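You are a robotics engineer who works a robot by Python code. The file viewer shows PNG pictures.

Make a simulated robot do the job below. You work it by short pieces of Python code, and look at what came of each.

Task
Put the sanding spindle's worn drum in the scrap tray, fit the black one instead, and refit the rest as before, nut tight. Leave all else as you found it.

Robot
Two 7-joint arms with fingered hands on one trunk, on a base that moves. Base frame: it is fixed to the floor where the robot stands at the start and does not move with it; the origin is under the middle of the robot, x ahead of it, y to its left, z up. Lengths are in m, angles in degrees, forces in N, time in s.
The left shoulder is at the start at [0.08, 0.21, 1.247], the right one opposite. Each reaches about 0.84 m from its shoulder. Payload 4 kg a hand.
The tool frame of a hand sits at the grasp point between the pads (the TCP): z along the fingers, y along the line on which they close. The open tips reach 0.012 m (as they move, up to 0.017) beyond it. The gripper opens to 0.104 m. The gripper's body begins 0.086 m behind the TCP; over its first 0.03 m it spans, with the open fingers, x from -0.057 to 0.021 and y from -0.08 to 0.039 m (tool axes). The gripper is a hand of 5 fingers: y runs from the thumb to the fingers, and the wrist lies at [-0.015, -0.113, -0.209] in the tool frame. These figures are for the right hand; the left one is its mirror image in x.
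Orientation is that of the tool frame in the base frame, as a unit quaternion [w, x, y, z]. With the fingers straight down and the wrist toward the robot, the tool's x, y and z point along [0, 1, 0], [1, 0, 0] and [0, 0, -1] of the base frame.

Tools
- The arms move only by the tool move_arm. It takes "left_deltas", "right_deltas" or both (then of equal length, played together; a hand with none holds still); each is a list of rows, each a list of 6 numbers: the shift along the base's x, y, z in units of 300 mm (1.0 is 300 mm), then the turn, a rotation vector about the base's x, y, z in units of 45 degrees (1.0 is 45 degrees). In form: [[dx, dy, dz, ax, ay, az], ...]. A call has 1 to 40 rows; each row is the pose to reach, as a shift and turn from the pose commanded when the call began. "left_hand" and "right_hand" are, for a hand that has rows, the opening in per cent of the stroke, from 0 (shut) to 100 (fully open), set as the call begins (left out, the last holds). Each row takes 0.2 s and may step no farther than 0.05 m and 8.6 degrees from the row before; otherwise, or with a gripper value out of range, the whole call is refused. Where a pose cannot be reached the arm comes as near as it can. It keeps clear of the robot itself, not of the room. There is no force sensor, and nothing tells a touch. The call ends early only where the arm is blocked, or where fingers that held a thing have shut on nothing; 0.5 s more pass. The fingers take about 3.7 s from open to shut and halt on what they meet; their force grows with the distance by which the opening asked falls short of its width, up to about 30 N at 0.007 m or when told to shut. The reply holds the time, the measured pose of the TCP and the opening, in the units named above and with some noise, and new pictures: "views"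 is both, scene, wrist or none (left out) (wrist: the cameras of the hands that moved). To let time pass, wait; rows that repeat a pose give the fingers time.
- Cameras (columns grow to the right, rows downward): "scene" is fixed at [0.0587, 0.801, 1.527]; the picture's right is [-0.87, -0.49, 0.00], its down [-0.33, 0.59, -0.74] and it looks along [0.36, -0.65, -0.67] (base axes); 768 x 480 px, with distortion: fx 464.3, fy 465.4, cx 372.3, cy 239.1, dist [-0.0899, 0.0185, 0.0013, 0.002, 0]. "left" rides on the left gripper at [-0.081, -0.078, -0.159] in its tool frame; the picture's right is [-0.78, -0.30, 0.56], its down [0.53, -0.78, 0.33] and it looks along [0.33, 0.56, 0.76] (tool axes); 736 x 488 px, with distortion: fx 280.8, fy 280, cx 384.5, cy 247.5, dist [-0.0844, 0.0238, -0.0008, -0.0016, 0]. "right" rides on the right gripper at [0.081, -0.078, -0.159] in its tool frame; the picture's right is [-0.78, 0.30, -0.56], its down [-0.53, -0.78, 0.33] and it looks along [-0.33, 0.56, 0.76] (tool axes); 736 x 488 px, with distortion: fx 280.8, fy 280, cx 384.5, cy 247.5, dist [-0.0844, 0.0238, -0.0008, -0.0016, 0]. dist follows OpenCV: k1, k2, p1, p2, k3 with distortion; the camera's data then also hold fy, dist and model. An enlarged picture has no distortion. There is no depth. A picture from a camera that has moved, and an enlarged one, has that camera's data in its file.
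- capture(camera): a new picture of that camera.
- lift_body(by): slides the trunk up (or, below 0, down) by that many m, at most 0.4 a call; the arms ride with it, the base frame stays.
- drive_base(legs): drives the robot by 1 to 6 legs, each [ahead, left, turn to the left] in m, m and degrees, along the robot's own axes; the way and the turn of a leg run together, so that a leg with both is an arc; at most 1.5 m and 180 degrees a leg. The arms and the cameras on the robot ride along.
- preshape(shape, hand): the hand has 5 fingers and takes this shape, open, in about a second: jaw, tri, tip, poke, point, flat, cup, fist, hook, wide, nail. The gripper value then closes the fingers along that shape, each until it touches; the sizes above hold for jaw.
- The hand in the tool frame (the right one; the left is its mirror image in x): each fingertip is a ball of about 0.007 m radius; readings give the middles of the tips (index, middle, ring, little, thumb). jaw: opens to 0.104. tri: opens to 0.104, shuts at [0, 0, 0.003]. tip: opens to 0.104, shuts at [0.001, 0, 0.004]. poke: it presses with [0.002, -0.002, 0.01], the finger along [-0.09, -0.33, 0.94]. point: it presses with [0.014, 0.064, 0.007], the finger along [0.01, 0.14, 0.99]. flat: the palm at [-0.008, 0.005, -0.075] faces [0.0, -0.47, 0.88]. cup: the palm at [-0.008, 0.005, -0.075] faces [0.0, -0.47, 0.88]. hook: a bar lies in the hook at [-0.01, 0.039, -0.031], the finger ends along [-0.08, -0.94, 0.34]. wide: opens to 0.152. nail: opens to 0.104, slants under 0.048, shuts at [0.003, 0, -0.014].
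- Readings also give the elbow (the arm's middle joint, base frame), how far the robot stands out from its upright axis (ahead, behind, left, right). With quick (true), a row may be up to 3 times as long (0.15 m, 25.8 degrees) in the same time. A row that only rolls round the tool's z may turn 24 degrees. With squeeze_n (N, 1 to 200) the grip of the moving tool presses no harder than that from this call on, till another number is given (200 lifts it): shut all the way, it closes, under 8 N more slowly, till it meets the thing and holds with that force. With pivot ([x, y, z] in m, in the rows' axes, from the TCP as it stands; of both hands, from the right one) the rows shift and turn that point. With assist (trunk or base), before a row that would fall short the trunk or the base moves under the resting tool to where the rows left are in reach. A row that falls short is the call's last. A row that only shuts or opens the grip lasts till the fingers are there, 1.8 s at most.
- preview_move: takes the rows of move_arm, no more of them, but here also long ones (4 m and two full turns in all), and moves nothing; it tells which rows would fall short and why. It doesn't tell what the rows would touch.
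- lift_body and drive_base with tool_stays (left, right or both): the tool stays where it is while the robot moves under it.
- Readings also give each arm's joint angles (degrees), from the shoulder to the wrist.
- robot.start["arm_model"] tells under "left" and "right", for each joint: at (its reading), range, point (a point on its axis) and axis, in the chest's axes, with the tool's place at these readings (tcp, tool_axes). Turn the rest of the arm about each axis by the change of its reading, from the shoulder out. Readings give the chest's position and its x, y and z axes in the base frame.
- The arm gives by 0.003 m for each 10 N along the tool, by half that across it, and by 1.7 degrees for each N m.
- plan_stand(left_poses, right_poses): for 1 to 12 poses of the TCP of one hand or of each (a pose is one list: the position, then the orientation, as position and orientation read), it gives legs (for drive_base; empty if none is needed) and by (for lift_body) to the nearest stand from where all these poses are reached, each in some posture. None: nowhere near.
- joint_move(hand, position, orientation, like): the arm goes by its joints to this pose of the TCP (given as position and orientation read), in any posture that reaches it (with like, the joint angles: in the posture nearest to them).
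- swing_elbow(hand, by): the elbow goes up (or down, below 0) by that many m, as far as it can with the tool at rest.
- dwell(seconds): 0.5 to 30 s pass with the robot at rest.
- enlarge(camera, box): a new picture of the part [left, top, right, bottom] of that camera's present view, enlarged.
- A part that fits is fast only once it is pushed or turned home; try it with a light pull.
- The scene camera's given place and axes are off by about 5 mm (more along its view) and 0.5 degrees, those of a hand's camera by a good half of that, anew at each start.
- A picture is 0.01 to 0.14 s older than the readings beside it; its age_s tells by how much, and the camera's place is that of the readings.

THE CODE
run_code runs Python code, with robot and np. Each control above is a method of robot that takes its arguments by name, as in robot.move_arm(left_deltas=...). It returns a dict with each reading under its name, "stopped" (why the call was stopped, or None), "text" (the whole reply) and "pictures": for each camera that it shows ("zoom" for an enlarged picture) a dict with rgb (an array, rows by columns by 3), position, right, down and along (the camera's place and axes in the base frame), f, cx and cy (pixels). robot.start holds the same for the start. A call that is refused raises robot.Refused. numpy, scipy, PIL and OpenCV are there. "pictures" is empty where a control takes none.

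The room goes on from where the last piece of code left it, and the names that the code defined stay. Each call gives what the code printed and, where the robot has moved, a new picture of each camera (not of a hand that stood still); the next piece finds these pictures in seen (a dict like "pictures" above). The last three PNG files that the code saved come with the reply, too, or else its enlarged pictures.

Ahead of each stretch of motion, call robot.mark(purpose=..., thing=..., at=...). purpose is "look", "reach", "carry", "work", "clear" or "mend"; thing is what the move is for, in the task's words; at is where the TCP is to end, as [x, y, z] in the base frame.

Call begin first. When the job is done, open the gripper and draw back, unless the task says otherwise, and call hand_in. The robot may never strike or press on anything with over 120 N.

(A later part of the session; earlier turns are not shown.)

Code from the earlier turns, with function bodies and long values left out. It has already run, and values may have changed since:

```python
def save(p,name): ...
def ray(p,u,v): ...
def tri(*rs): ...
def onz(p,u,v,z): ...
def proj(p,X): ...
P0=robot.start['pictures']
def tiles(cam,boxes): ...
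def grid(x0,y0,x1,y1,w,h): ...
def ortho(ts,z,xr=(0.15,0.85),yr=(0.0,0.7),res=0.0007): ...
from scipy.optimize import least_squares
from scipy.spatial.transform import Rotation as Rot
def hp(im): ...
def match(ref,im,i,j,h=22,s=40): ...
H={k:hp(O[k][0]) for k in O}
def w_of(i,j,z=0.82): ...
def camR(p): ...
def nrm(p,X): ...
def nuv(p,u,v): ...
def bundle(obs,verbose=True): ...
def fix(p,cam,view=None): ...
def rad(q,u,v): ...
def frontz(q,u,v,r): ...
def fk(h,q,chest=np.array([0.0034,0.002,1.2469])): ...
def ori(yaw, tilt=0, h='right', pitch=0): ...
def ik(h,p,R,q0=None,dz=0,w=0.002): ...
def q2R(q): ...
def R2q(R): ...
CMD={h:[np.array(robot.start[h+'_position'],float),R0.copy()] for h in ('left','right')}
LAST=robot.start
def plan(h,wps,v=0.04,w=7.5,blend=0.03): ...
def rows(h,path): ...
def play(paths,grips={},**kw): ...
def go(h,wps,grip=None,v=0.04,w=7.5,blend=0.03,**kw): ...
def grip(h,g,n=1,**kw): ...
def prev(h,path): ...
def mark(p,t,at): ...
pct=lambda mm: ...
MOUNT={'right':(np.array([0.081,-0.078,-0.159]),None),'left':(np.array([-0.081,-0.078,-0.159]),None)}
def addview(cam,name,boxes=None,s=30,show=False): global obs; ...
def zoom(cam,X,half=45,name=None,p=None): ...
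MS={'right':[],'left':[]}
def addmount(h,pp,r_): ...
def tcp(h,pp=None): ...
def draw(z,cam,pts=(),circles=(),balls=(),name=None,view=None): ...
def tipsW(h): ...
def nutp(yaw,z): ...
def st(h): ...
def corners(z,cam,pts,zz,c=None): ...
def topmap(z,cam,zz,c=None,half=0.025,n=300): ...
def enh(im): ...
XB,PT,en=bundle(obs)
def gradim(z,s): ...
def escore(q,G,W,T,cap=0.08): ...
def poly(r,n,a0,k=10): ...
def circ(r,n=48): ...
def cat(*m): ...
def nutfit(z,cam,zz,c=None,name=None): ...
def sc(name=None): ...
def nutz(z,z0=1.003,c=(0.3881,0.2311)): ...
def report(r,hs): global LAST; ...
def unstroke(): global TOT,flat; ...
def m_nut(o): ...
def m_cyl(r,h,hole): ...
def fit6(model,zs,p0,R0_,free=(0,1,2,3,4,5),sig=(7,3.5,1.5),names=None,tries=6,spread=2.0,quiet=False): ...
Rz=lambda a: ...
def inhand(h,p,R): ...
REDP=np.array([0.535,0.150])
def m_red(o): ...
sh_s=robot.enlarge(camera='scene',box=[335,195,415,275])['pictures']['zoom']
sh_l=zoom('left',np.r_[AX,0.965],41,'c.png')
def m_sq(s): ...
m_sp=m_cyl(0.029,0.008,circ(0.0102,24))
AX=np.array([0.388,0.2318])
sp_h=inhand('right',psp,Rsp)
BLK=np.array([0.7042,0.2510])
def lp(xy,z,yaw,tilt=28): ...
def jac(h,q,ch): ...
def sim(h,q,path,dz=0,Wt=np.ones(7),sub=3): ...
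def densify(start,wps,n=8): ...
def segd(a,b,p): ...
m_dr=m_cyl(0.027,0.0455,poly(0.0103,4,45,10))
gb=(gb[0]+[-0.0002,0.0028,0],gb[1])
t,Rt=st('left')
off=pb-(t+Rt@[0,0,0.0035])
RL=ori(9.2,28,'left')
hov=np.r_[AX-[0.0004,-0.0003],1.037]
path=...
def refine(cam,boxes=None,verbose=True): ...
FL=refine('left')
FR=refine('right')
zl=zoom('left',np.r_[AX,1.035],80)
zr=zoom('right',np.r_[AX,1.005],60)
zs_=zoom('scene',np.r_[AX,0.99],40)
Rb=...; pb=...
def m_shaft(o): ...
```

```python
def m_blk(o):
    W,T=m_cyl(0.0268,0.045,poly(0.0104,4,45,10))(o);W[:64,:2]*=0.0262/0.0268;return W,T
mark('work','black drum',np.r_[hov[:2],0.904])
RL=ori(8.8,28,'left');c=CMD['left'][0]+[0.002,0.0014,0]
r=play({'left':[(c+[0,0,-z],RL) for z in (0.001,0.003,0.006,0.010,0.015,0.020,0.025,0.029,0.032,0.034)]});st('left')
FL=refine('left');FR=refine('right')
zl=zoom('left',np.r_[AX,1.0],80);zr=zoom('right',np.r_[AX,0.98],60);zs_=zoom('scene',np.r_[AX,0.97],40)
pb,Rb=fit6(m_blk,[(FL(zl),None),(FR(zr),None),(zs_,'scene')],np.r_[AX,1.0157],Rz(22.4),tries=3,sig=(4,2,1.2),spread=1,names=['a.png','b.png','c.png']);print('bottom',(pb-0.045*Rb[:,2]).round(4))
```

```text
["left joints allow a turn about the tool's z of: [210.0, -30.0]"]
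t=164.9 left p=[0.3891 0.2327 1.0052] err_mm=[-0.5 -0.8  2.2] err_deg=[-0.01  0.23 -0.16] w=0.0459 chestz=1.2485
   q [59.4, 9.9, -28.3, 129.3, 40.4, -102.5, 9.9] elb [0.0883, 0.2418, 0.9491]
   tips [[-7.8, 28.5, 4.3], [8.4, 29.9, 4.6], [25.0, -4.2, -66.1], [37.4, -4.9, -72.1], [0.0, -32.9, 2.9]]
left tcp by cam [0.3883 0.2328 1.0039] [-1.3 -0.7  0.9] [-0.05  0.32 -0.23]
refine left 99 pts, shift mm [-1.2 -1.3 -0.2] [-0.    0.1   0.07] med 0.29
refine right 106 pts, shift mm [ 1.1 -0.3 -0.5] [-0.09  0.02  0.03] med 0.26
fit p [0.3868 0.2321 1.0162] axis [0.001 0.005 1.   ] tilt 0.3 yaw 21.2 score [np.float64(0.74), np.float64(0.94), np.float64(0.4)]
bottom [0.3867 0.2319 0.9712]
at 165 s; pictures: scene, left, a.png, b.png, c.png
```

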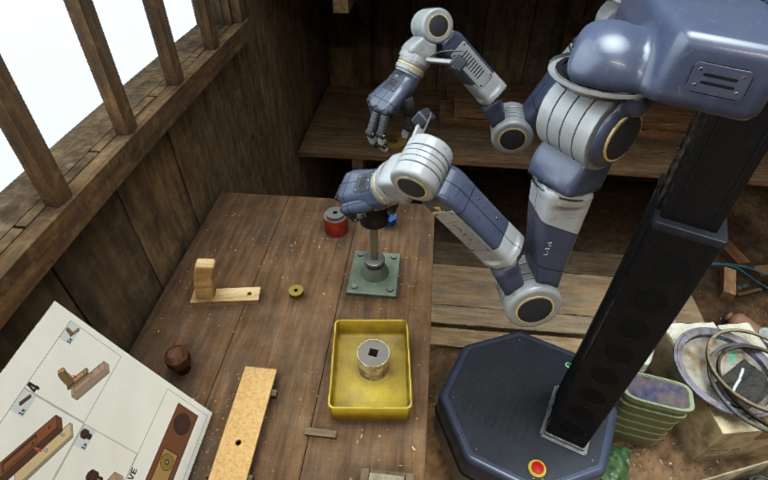

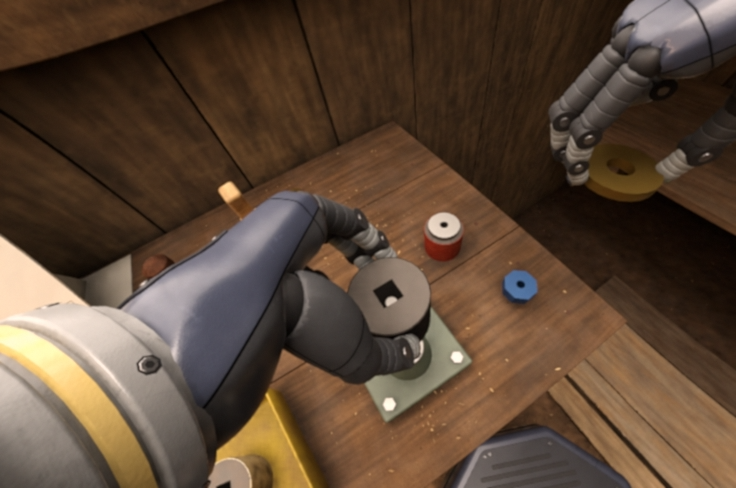

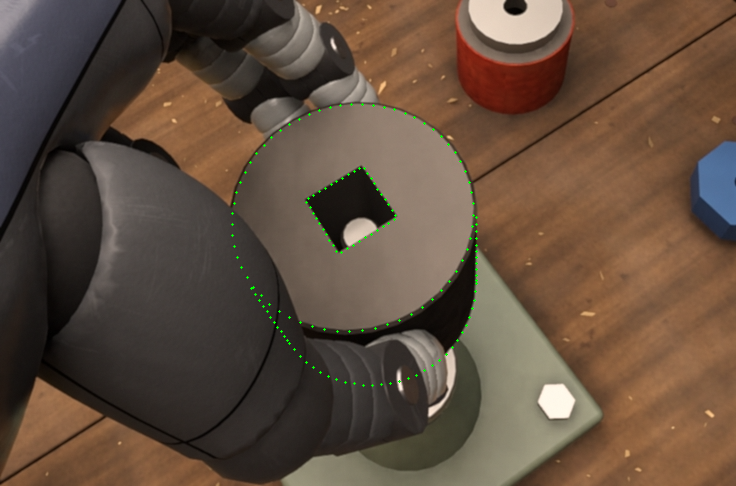

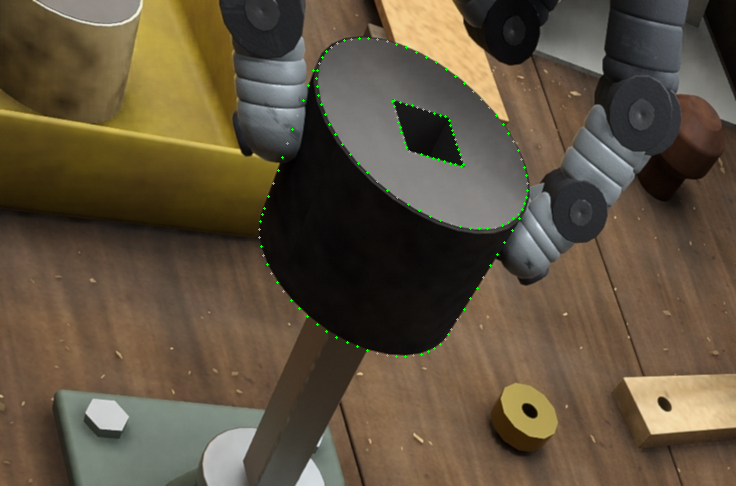

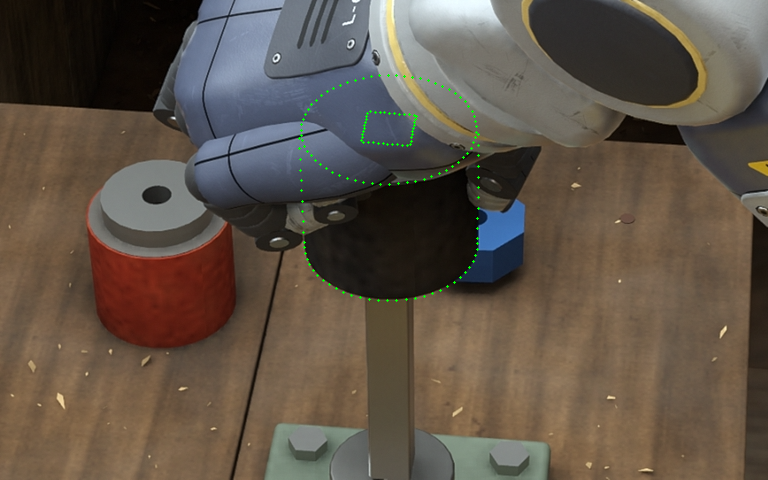

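```python
RL=ori(9.6,28,'left');c=CMD['left'][0]+[0.0014,0,0]
r=play({'left':[(c+[0,0,-z],RL) for z in (0.0005,0.0015,0.003,0.0045,0.006,0.0075,0.009)]});st('left')
FL=refine('left');FR=refine('right')
zl=zoom('left',np.r_[AX,0.99],80);zr=zoom('right',np.r_[AX,0.98],60);zs_=zoom('scene',np.r_[AX,0.97],40)
pb,Rb=fit6(m_blk,[(FL(zl),None),(FR(zr),None),(zs_,'scene')],np.r_[AX,1.008],Rz(22.4),tries=3,sig=(4,2,1.2),spread=1,names=['a.png','b.png']);print('bottom',(pb-0.045*Rb[:,2]).round(4))
```

```text
["left joints allow a turn about the tool's z of: [210.0, -40.0]"]
t=166.5 left p=[0.3895 0.2324 0.9957] err_mm=[-1.5 -1.1  1.7] err_deg=[ 0.23  0.21 -0.12] w=0.0461 chestz=1.2484
   q [59.2, 7.7, -28.5, 129.0, 38.3, -100.5, 8.6] elb [0.0812, 0.2359, 0.9457]
   tips [[-7.8, 28.5, 4.3], [8.4, 29.9, 4.6], [25.0, -4.2, -66.1], [37.4, -4.9, -72.1], [0.0, -32.9, 2.9]]
left tcp by cam [0.3893 0.2334 0.9948] [-1.7 -0.1  0.8] [ 0.12  0.36 -0.16]
refine left 106 pts, shift mm [-0.5 -2.5  0. ] [-0.01 -0.1   0.09] med 0.22
refine right 101 pts, shift mm [ 1.1 -0.3 -0.6] [-0.09  0.01  0.03] med 0.24
fit p [0.389  0.2311 1.0079] axis [ 0.017 -0.008  1.   ] tilt 1.1 yaw 23.3 score [np.float64(0.73), np.float64(0.94), np.float64(0.36)]
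bottom [0.3883 0.2315 0.9629]
at 167 s; pictures: scene, left, a.png, b.png
```

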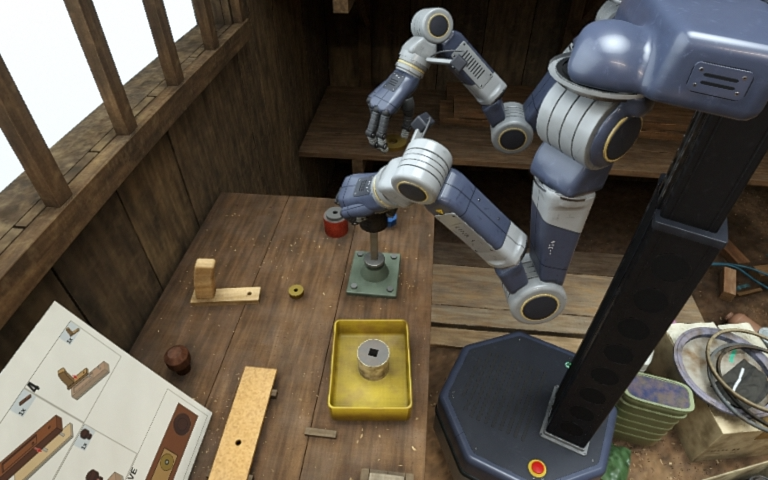

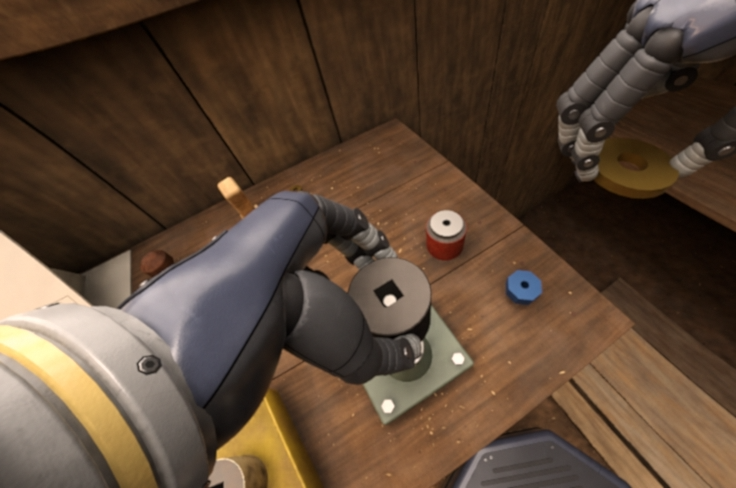

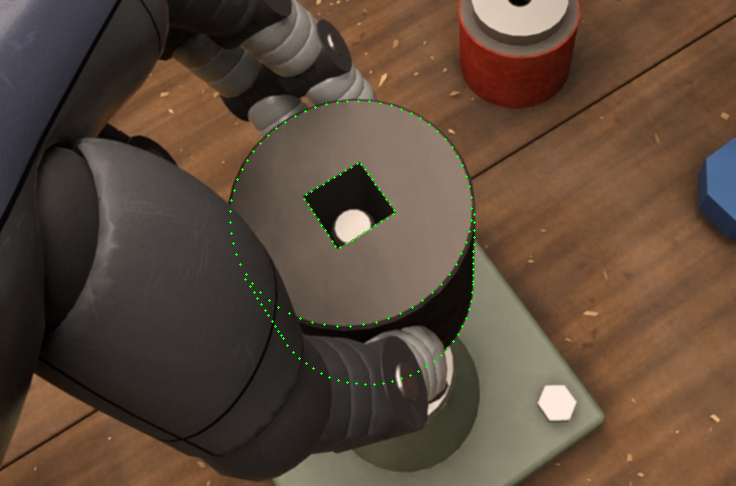

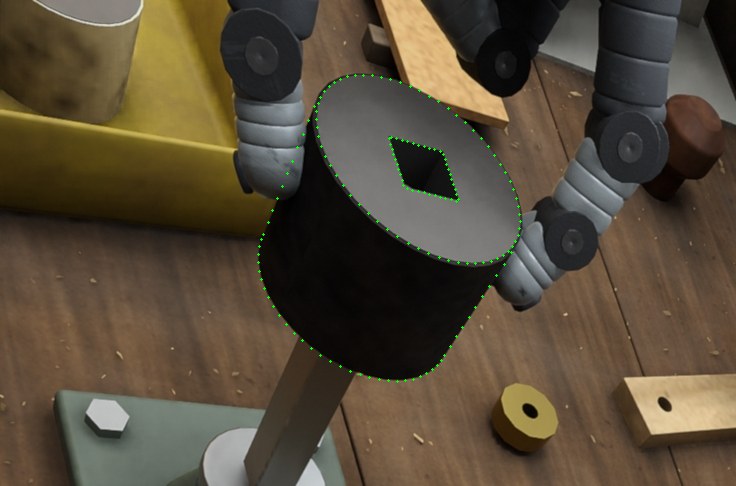

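```python
c=CMD['left'][0]+[-0.0003,0.0002,-0.092]
path=plan('left',[(c,None)],v=0.007);prev('left',path)
r=play({'left':path});st('left')
FL=refine('left');FR=refine('right')
zl=zoom('left',np.r_[AX,0.92],90);zr=zoom('right',np.r_[AX,0.92],60);zs_=zoom('scene',np.r_[AX,0.92],40)
pb,Rb=fit6(m_blk,[(FL(zl),None),(FR(zr),None),(zs_,'scene')],np.r_[AX,0.917],Rz(22.4),tries=3,sig=(4,2,1.2),spread=1,names=['a.png','b.png','c.png']);print('bottom',(pb-0.045*Rb[:,2]).round(4))
```

```text
every row is in reach
left fingertips at the last pose, as now bent (base frame): [[0.42, 0.228, 0.904], [0.419, 0.243, 0.896], [0.378, 0.284, 0.95], [0.374, 0.296, 0.949], [0.358, 0.225, 0.901]]
["left joints allow a turn about the tool's z of: [200.0, -70.0]"]
t=170.0 left p=[0.3901 0.231  0.9069] err_mm=[-0.6 -2.7  4.9] err_deg=[0.24 0.09 0.08] w=0.0459 chestz=1.2473
   q [59.9, -8.6, -25.3, 120.0, 33.2, -85.5, -11.2] elb [0.0418, 0.159, 0.9544]
   tips [[-7.8, 28.5, 4.3], [8.4, 29.9, 4.6], [25.0, -4.2, -66.1], [37.4, -4.9, -72.1], [1.2, -34.1, 3.9]]
left tcp by cam [0.3893 0.232  0.9053] [-1.4 -1.7  3.3] [ 0.12  0.12 -0.04]
refine left 97 pts, shift mm [-0.6 -1.4 -0.9] [ 0.01 -0.01  0.06] med 0.4
refine right 106 pts, shift mm [ 1.1 -0.4 -0.5] [-0.09  0.03  0.04] med 0.23
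fit p [0.3879 0.2309 0.9179] axis [-0.019 -0.014  1.   ] tilt 1.3 yaw 23.9 score [np.float64(0.5), np.float64(0.75), np.float64(0.34)]
bottom [0.3888 0.2315 0.8729]
at 170 s; pictures: scene, left, a.png, b.png, c.png
```

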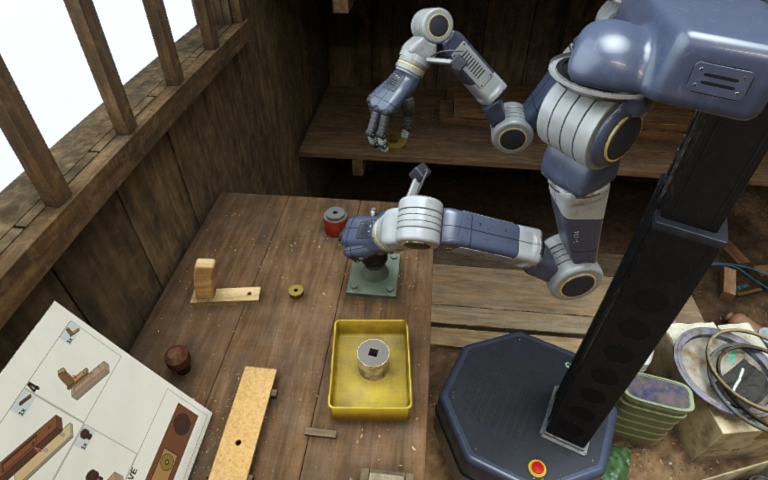

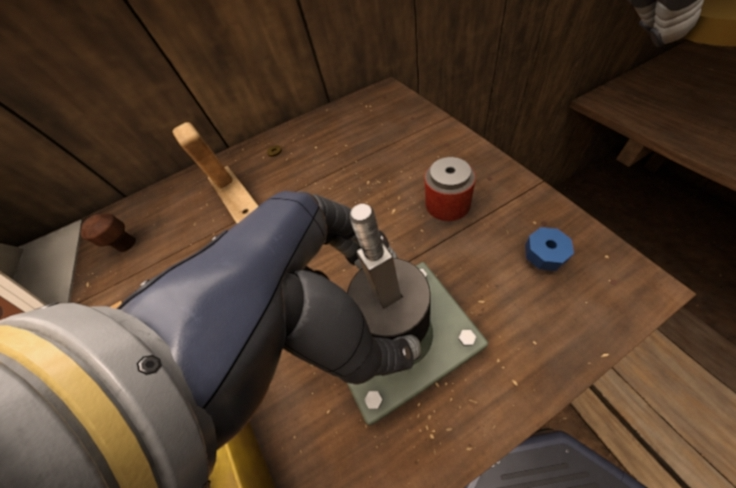

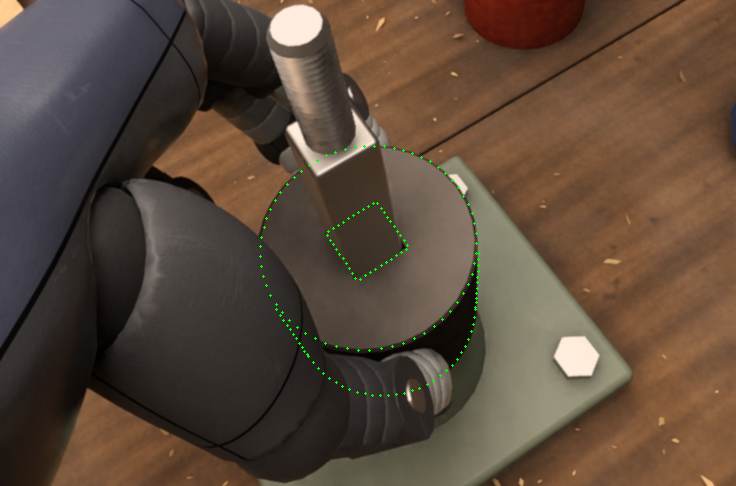

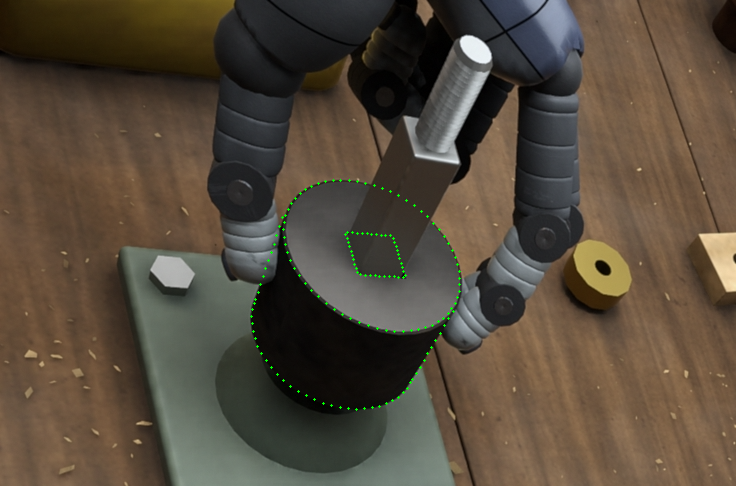

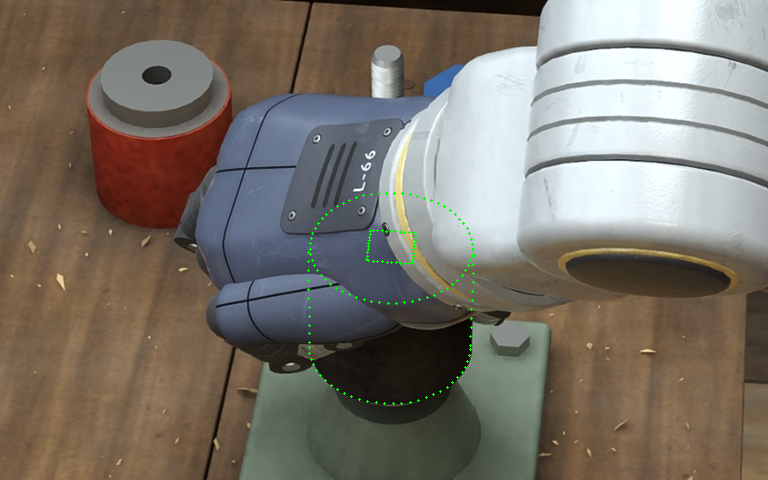

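```python
def segseg(a,b,c,d): return min(segd(c,d,a+t*(b-a)) for t in np.linspace(0,1,25))
CR={h:Rot.from_matrix(np.array([m[1] for m in MS[h]])).mean().as_matrix().T for h in MS}
def camat(h,p,R):
    q=dict(P0[h]);q['position']=p+R@MOUNT[h][0];q['right'],q['down'],q['along']=(R@CR[h]).T;return q
SC=P0['scene']['position'];back=(CMD['left'][0]-0.10*RL[:,2],RL)
for pos in ((0.36,0.40,0.98),(0.42,0.42,0.97),(0.46,0.43,0.98),(0.34,0.42,0.95)):
  for yaw in (-10,-25,-40):
    w=(np.array(pos),ori(yaw,28,'left'))
    q,e,wr,er=sim('left',LAST['left_joint angles'],densify(tuple(CMD['left']),[back,w],6))[-1];cp=camat('left',*w)
    cl=[min(segseg(a,b,SC,np.r_[AX,z]) for z in (0.92,1.06)) for a,b in ((np.array([0.08,0.21,1.247]),e),(e,wr),(wr,w[0]),(wr,cp['position']))]
    print(pos,yaw,q.round(0),np.round(cl,3),proj(cp,np.array([np.r_[AX,0.92],np.r_[AX,1.0],np.r_[AX,1.05]])).round(0).tolist())
```

```text
(0.36, 0.4, 0.98) -10 [  75.   31.  -21.   94.   63. -114.  -26.] [0.213 0.053 0.061 0.018] [[526.0, 222.0], [554.0, 160.0], [580.0, 100.0]]
(0.36, 0.4, 0.98) -25 [  80.   40.  -35.   85.   74. -113.  -33.] [0.205 0.065 0.088 0.029] [[489.0, 201.0], [505.0, 139.0], [519.0, 81.0]]
(0.36, 0.4, 0.98) -40 [  80.   48.  -46.   77.   84. -114.  -43.] [0.188 0.07  0.088 0.04 ] [[452.0, 189.0], [457.0, 127.0], [461.0, 72.0]]
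(0.42, 0.42, 0.97) -10 [  66.   37.  -18.   81.   60. -107.  -28.] [0.177 0.065 0.114 0.072] [[592.0, 249.0], [647.0, 186.0], [709.0, 117.0]]
(0.42, 0.42, 0.97) -25 [  64.   44.  -21.   70.   64. -112.  -39.] [0.151 0.069 0.137 0.083] [[553.0, 213.0], [589.0, 147.0], [625.0, 81.0]]
(0.42, 0.42, 0.97) -40 [  64.   52.  -32.   60.   73. -113.  -50.] [0.13  0.068 0.137 0.1  ] [[511.0, 188.0], [532.0, 121.0], [552.0, 59.0]]
(0.46, 0.43, 0.98) -10 [  62.   44.  -19.   72.   61. -103.  -27.] [0.147 0.061 0.149 0.108] [[630.0, 282.0], [705.0, 228.0], [805.0, 164.0]]
(0.46, 0.43, 0.98) -25 [  59.   51.  -21.   60.   65. -108.  -40.] [0.117 0.06  0.169 0.125] [[591.0, 235.0], [641.0, 173.0], [693.0, 110.0]]
(0.46, 0.43, 0.98) -40 [  56.   58.  -25.   48.   68. -113.  -53.] [0.082 0.047 0.169 0.142] [[548.0, 201.0], [580.0, 137.0], [610.0, 77.0]]
(0.34, 0.42, 0.95) -10 [  79.   29.  -20.   90.   61. -114.  -34.] [0.223 0.087 0.09  0.011] [[535.0, 181.0], [566.0, 105.0], [597.0, 30.0]]
(0.34, 0.42, 0.95) -25 [  84.   38.  -36.   81.   72. -114.  -41.] [0.217 0.094 0.113 0.021] [[490.0, 162.0], [505.0, 88.0], [520.0, 19.0]]
(0.34, 0.42, 0.95) -40 [  84.   46.  -48.   73.   81. -114.  -50.] [0.202 0.095 0.117 0.038] [[444.0, 153.0], [448.0, 81.0], [451.0, 16.0]]
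at 170 s; pictures: none, as the robot has not moved
```

```python
PARK=(np.array([0.42,0.42,0.962]),ori(-20,28,'left'))
mark('clear','black drum',PARK[0])
r=grip('left',pct(72))
path=plan('left',[(CMD['left'][0]+[-0.005,0.045,0.05],RL),PARK],v=0.03,w=6,blend=0.04);prev('left',path)
r=play({'left':path});st('left')
FL=refine('left',grid(380,30,736,400,200,133));FR=refine('right')
zl=zoom('left',np.r_[AX,0.93],60);zr=zoom('right',np.r_[AX,0.93],60);zs_=robot.enlarge(camera='scene',box=[335,195,415,275])['pictures']['zoom']
pb,Rb=fit6(m_blk,[(FL(zl),None),(FR(zr),None),(zs_,'scene')],np.r_[AX,0.917],Rz(22.4),tries=3,sig=(4,2,1.2),spread=1,names=['a.png','b.png','c.png']);print('bottom',(pb-0.045*Rb[:,2]).round(4))
fit6(m_shaft,[(FL(zl),None),(FR(zr),None),(zs_,'scene')],np.r_[AX,0.9665],Rz(22.4),free=(0,1,2),sig=(3,1.2),tries=3,spread=.5)
t,Rt=tcp('right');za=zoom('right',t,70)
p_,R_=fit6(m_sp,[(za,'right')],t+Rt@sp_h[0],np.eye(3),free=(0,1,2,3,4),tries=3,sig=(4,2,1.2),spread=1,names=['b.png']);print(Rt.T@(p_-t),sp_h[0])
```

```text
["left joints allow a turn about the tool's z of: [200.0, -70.0]"]
t=171.5 left p=[0.3912 0.232  0.9051] err_mm=[ 0.5 -1.7  3.1] err_deg=[0.15 0.16 0.06] w=0.0722 chestz=1.2473
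   q [59.9, -8.7, -25.3, 119.9, 33.3, -85.5, -11.2] elb [0.0418, 0.159, 0.9544]
   tips [[-8.8, 42.6, 3.9], [9.5, 43.1, 4.0], [24.9, -5.8, -58.7], [37.5, -8.0, -63.8], [0.8, -44.6, 2.8]]
every row is in reach
left fingertips at the last pose, as now bent (base frame): [[0.457, 0.394, 0.964], [0.462, 0.409, 0.956], [0.431, 0.467, 1.003], [0.434, 0.48, 1.003], [0.377, 0.432, 0.961]]
["left joints allow a turn about the tool's z of: [60.0, -190.0]"]
t=174.0 left p=[0.42   0.4174 0.963 ] err_mm=[ 0.  -2.6  1. ] err_deg=[-0.17  0.12 -0.18] w=0.0722 chestz=1.247
   q [65.1, 41.0, -20.4, 74.2, 63.1, -109.7, -35.6] elb [0.1521, 0.3777, 1.0105]
   tips [[-8.8, 42.6, 3.9], [9.5, 43.1, 4.0], [25.3, -7.5, -55.4], [35.8, -8.1, -61.4], [0.8, -44.6, 2.8]]
left tcp by cam [0.419  0.4198 0.963 ] [-1.  -0.2  1. ] [-0.24  0.07 -0.06]
refine left 104 pts, shift mm [-1.1 -2.2 -1.2] [0.05 0.1  0.02] med 0.39
refine right 126 pts, shift mm [ 1.3 -0.5 -0.4] [-0.08  0.05  0.04] med 0.25
fit p [0.3883 0.2314 0.9172] axis [ 0.006 -0.001  1.   ] tilt 0.4 yaw 22.7 score [np.float64(0.76), np.float64(0.78), np.float64(0.78)]
bottom [0.388  0.2315 0.8722]
fit p [0.388  0.2319 0.9665] axis [0. 0. 1.] tilt 0.0 yaw 22.4 score [np.float64(0.57), np.float64(0.88), np.float64(0.65)]
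fit p [0.4474 0.0386 1.021 ] axis [ 0.033 -0.022  0.999] tilt 2.3 yaw 0.0 score [np.float64(0.71)]
[-0.00038006 -0.00097262  0.00039065] [-0.00025217 -0.00251088  0.00117777]
at 174 s; pictures: scene, left, a.png, c.png, b.png
```

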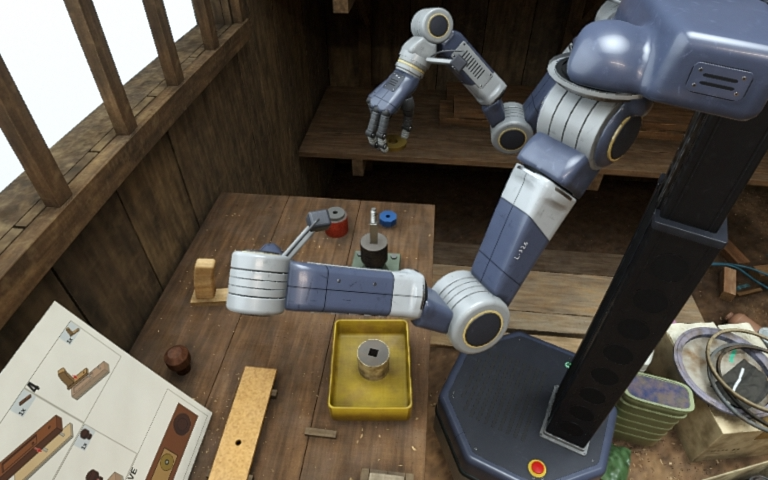

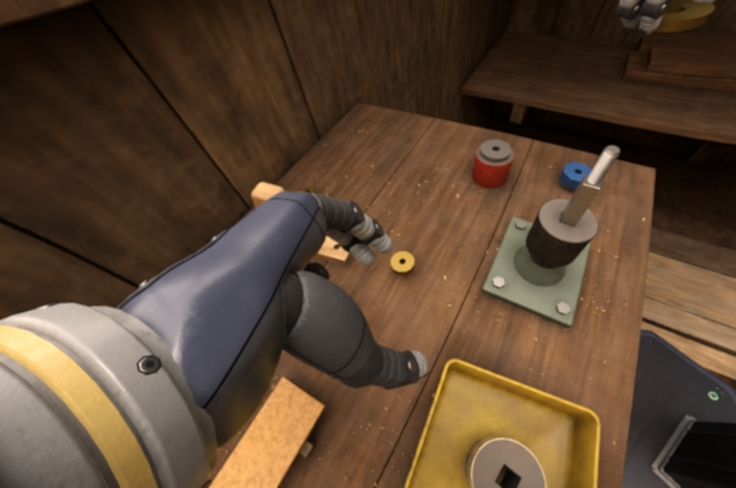

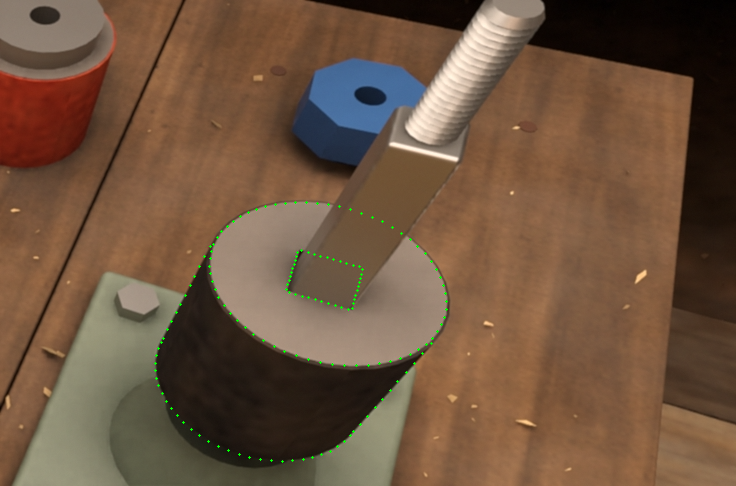

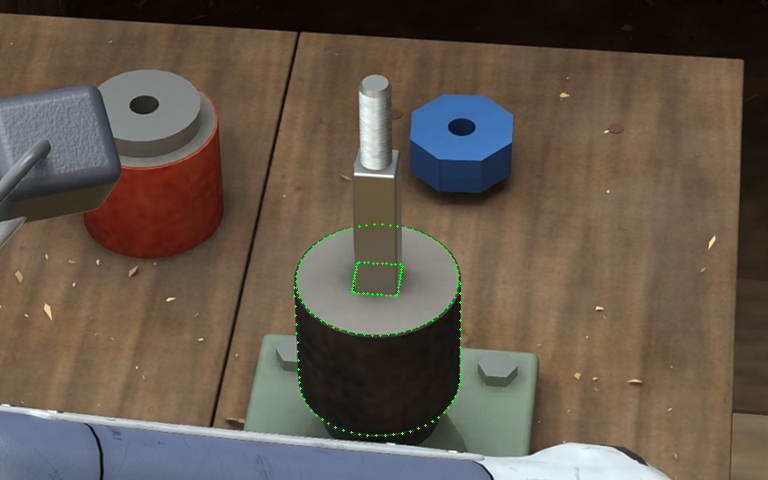

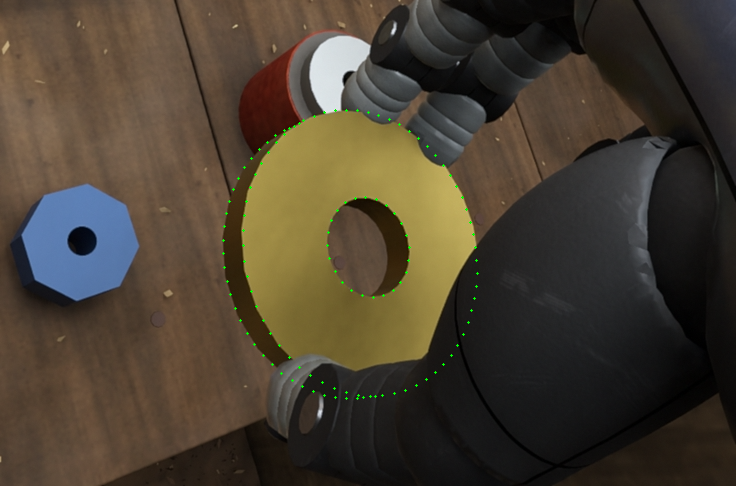

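```python
AX=np.array([0.388,0.2318]);c=AX+[0.0012,0.0012]
mark('carry','brass spacer',np.r_[c,0.925])
path=plan('right',[(np.r_[c,1.026],ori(45))],v=0.028,w=6)+[(np.r_[c,z],ori(45)) for z in (1.023,1.018,1.012,1.005,0.998,0.991,0.986,0.9825,0.981)]
r=play({'right':path});st('right')
def look3(z0,hr=75,hl=50,hs=40,ref=True):
    FL=refine('left',grid(380,30,736,400,200,133),verbose=False);FR=refine('right',grid(60,0,480,488,200,133),verbose=False)
    X=np.r_[AX,z0];return [(FR(zoom('right',X,hr)),None),(FL(zoom('left',X,hl)),None),(zoom('scene',X,hs),'scene')]
V=look3(0.98)
p_,R_=fit6(m_sp,V,np.r_[AX,0.98],np.eye(3),free=(0,1,2,3,4),tries=4,sig=(5,2.5,1.2),spread=1,names=['a.png','b.png','c.png'])
```

```text
["right joints allow a turn about the tool's z of: [110.0, -110.0]"]
t=178.0 right p=[0.3883 0.2342 0.9816] err_mm=[-0.9  1.2  0.6] err_deg=[-0.21  0.09  0.08] w=0.0472 chestz=1.2473
   q [-42.5, 43.4, -20.8, 81.9, 3.6, -87.4, 18.4] elb [0.2269, -0.0854, 1.0184]
   tips [[9.1, 30.2, 3.8], [-8.7, 30.2, 3.7], [-25.2, -4.0, -64.1], [-36.9, -5.2, -70.8], [-0.2, -34.8, 3.8]]
right tcp by cam [0.3878 0.2329 0.9804] [-1.4 -0.1 -0.6] [-0.21  0.08  0.14]
fit p [0.3873 0.232  0.9803] axis [ 0.015 -0.008  1.   ] tilt 1.0 yaw 0.0 score [np.float64(0.64), np.float64(0.62), np.float64(0.82)]
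at 178 s; pictures: scene, right, a.png, b.png, c.png
```

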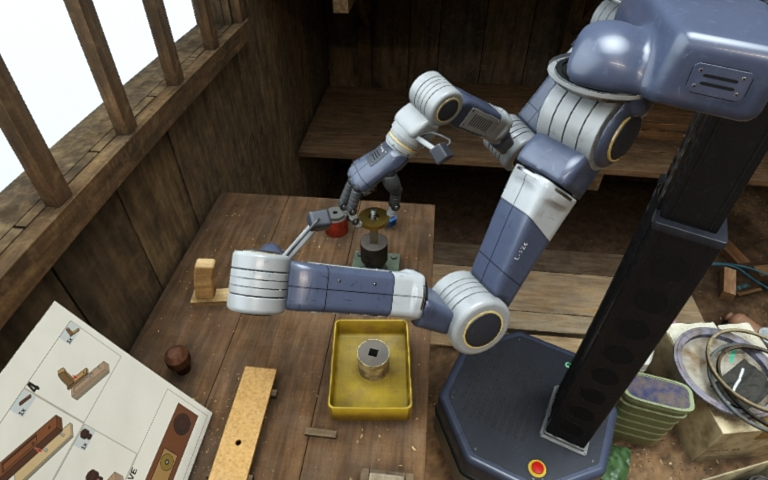

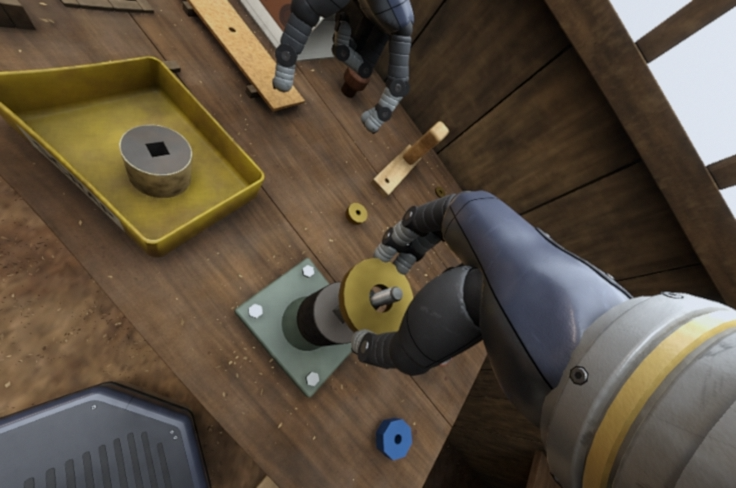

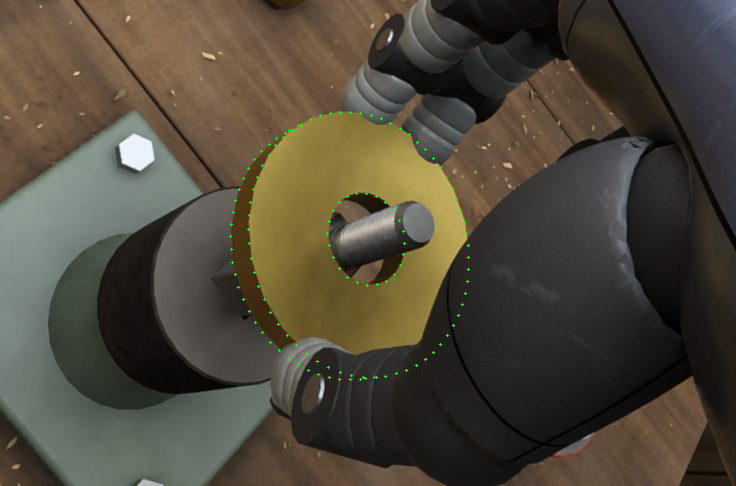

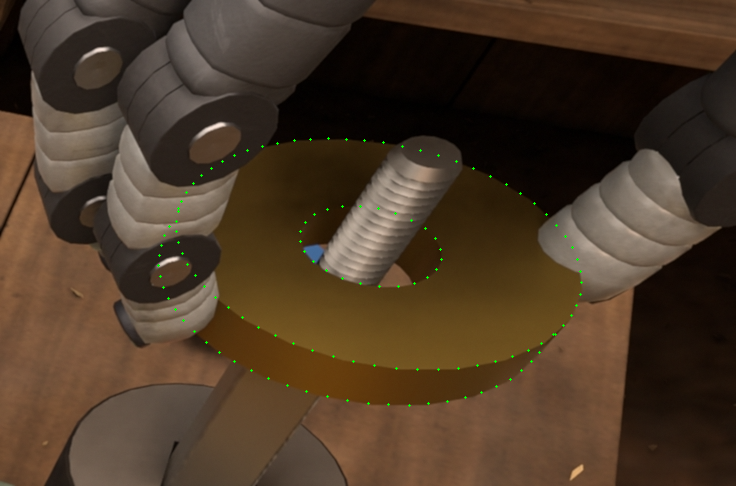

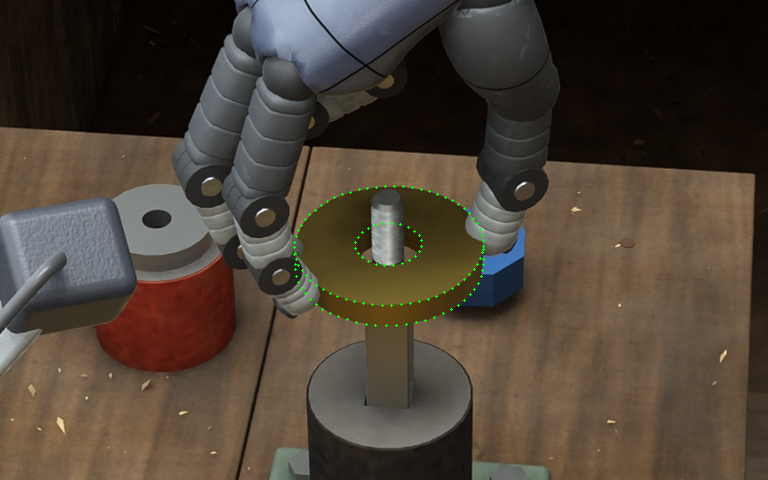

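```python
mark('work','brass spacer',np.r_[c,0.925])
c=CMD['right'][0]+[0.0008,-0.0001,0]
r=play({'right':[(c+[0,0,-z],ori(45)) for z in (0.001,0.0025,0.004,0.0055,0.007,0.0085,0.010)]});st('right')
V=look3(0.97)
p_,R_=fit6(m_sp,V,np.r_[AX,0.971],np.eye(3),free=(0,1,2,3,4),tries=4,sig=(5,2.5,1.2),spread=1,names=['a.png','b.png','c.png'])
if p_[2]<0.9722 and R_[2,2]>np.cos(np.radians(2.5)):
    c=CMD['right'][0]+np.r_[(AX-p_[:2])*0.7,0.9248-p_[2]]
    r=go('right',[(c,None)],v=0.006);st('right')
    V=look3(0.935,85)
    p_,R_=fit6(m_sp,V,np.r_[AX,0.9255],np.eye(3),free=(0,1,2,3,4),tries=4,sig=(5,2.5,1.2),spread=1,names=['a.png','b.png','c.png'])
```

```text
["right joints allow a turn about the tool's z of: [110.0, -110.0]"]
t=179.7 right p=[0.3896 0.2327 0.9722] err_mm=[-0.4 -0.2  1.2] err_deg=[-0.21  0.09  0.08] w=0.0472 chestz=1.2473
   q [-42.3, 42.3, -20.9, 81.5, 3.4, -86.0, 18.3] elb [0.2243, -0.087, 1.0111]
   tips [[9.1, 30.2, 3.8], [-8.7, 30.2, 3.7], [-25.2, -4.0, -64.1], [-36.9, -5.2, -70.8], [-0.2, -34.8, 3.8]]
right tcp by cam [0.389  0.2328 0.9708] [-1.  -0.1 -0.2] [-0.34  0.08  0.2 ]
fit p [0.3882 0.2313 0.9711] axis [ 0.02  -0.009  1.   ] tilt 1.2 yaw 0.0 score [np.float64(0.63), np.float64(0.63), np.float64(0.82)]
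["right joints allow a turn about the tool's z of: [100.0, -110.0]"]
t=181.9 right p=[0.3896 0.2325 0.9258] err_mm=[-0.2 -0.8  1.1] err_deg=[-0.21  0.09  0.08] w=0.0477 chestz=1.2473
   q [-41.8, 37.6, -21.6, 78.9, 2.1, -78.7, 18.5] elb [0.2092, -0.1055, 0.9994]
   tips [[9.1, 30.2, 3.8], [-8.7, 30.2, 3.7], [-25.2, -4.0, -64.1], [-36.9, -5.2, -70.8], [-0.2, -34.8, 3.8]]
right tcp by cam [0.3897 0.2332 0.9256] [-0.1 -0.1  0.9] [-0.18  0.05  0.2 ]
fit p [0.3888 0.2308 0.9251] axis [ 0.004 -0.003  1.   ] tilt 0.3 yaw 0.0 score [np.float64(0.62), np.float64(0.61), np.float64(0.78)]
at 182 s; pictures: scene, right, a.png, b.png, c.png
```

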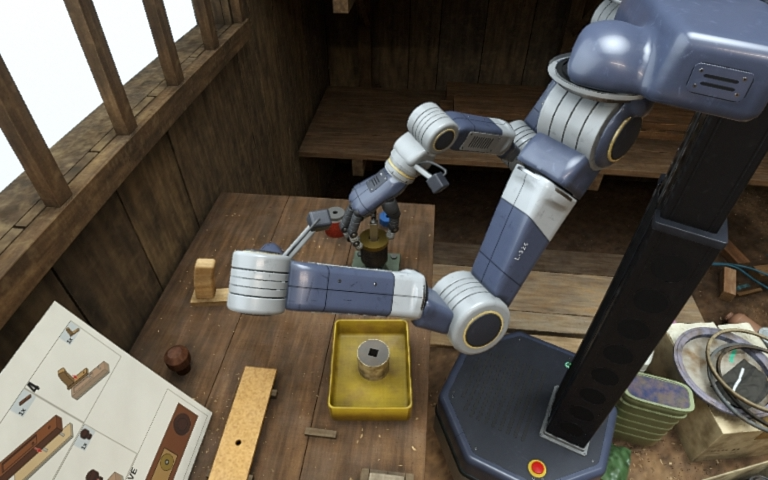

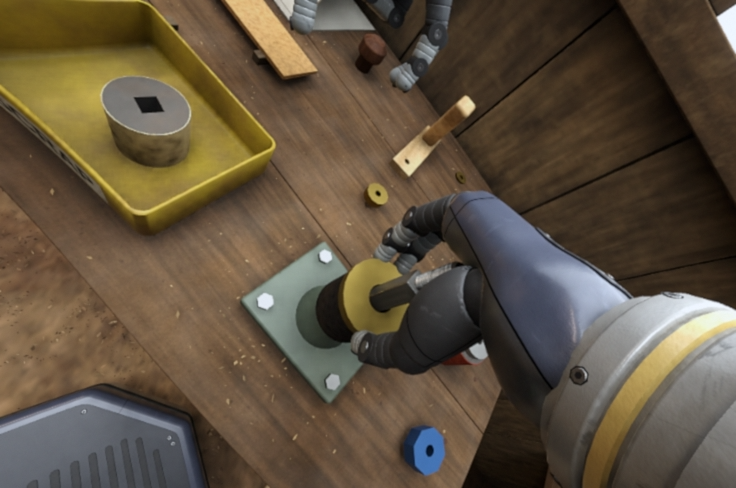

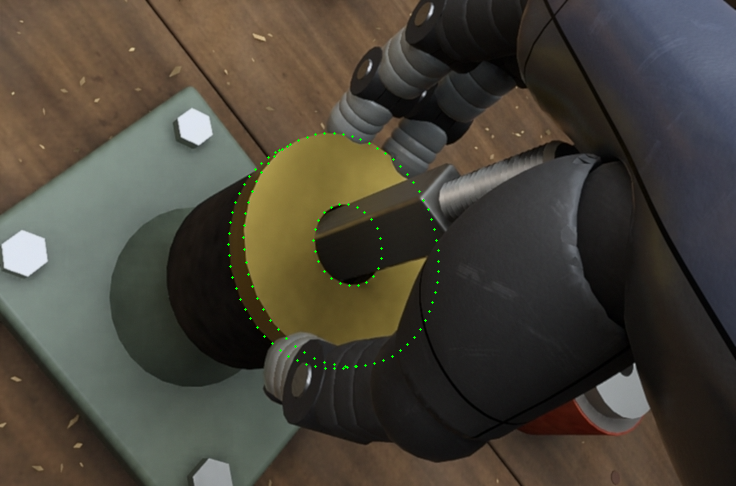

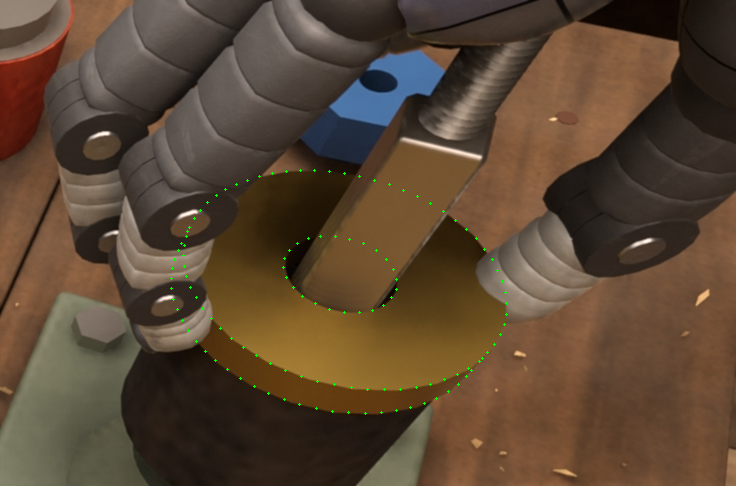

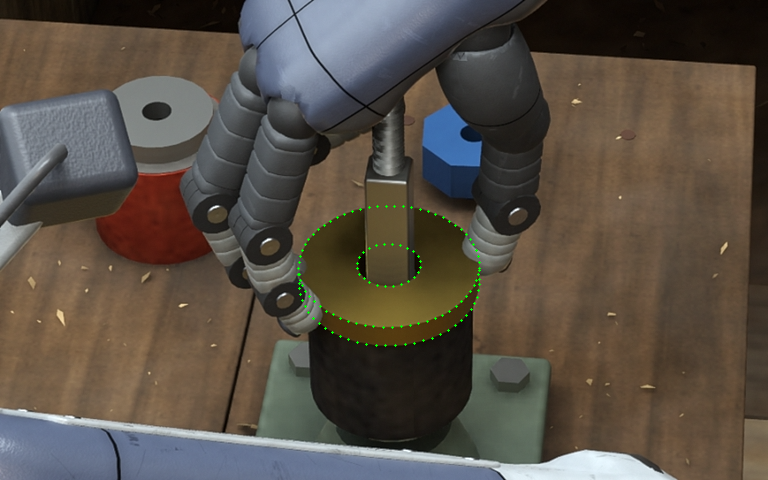

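```python
mark('clear','brass spacer',np.r_[AX,1.03])
r=grip('right',pct(74))
mark('reach','red drum with the washer',np.r_[REDP,0.851])
path=plan('right',[(np.r_[CMD['right'][0][:2],1.03],None),((0.47,0.186,1.03),None),(np.r_[REDP,0.93],None),(np.r_[REDP,0.895],None)],v=0.03,blend=0.025)
path+=[(np.r_[REDP,z],ori(45)) for z in (0.885,0.874,0.864,0.857,0.8525,0.851)]
r=play({'right':path});t,Rt=st('right')
za=zoom('right',np.r_[REDP,0.855],80)
p_,R_=fit6(m_red,[(za,'right')],np.r_[REDP,0.866],np.eye(3),free=(0,1),tries=3,sig=(4,2,1.2),spread=1,names=['a.png']);print(Rt.T@(p_-t))
red_pre=za
```

```text
["right joints allow a turn about the tool's z of: [100.0, -110.0]"]
t=183.4 right p=[0.3907 0.2329 0.9252] err_mm=[ 0.9 -0.4  0.5] err_deg=[-0.21  0.09  0.08] w=0.076 chestz=1.2473
   q [-41.7, 37.5, -21.6, 78.7, 2.1, -78.6, 18.4] elb [0.2092, -0.1055, 0.9994]
   tips [[7.8, 44.2, 3.5], [-9.1, 44.1, 4.5], [-24.7, -6.8, -56.0], [-37.3, -7.9, -63.2], [-0.4, -44.7, 2.9]]
["right joints allow a turn about the tool's z of: [90.0, -60.0]"]
t=187.7 right p=[0.533  0.151  0.8502] err_mm=[-2.   1.  -0.8] err_deg=[-0.21  0.09  0.08] w=0.076 chestz=1.2473
   q [-27.4, 39.5, -14.6, 59.0, 12.7, -60.7, -5.8] elb [0.2371, -0.13, 1.0035]
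   tips [[7.8, 44.2, 3.5], [-9.1, 44.1, 4.5], [-24.2, -6.9, -55.3], [-35.9, -8.3, -62.4], [-0.4, -44.7, 2.9]]
right tcp by cam [0.5347 0.1504 0.849 ] [-0.3  0.4 -2. ] [-0.27  0.06  0.14]
fit p [0.5343 0.1498 0.866 ] axis [0. 0. 1.] tilt 0.0 yaw 0.0 score [np.float64(0.6)]
[-0.00023664 -0.00078977 -0.01700968]
at 188 s; pictures: scene, right, a.png
```

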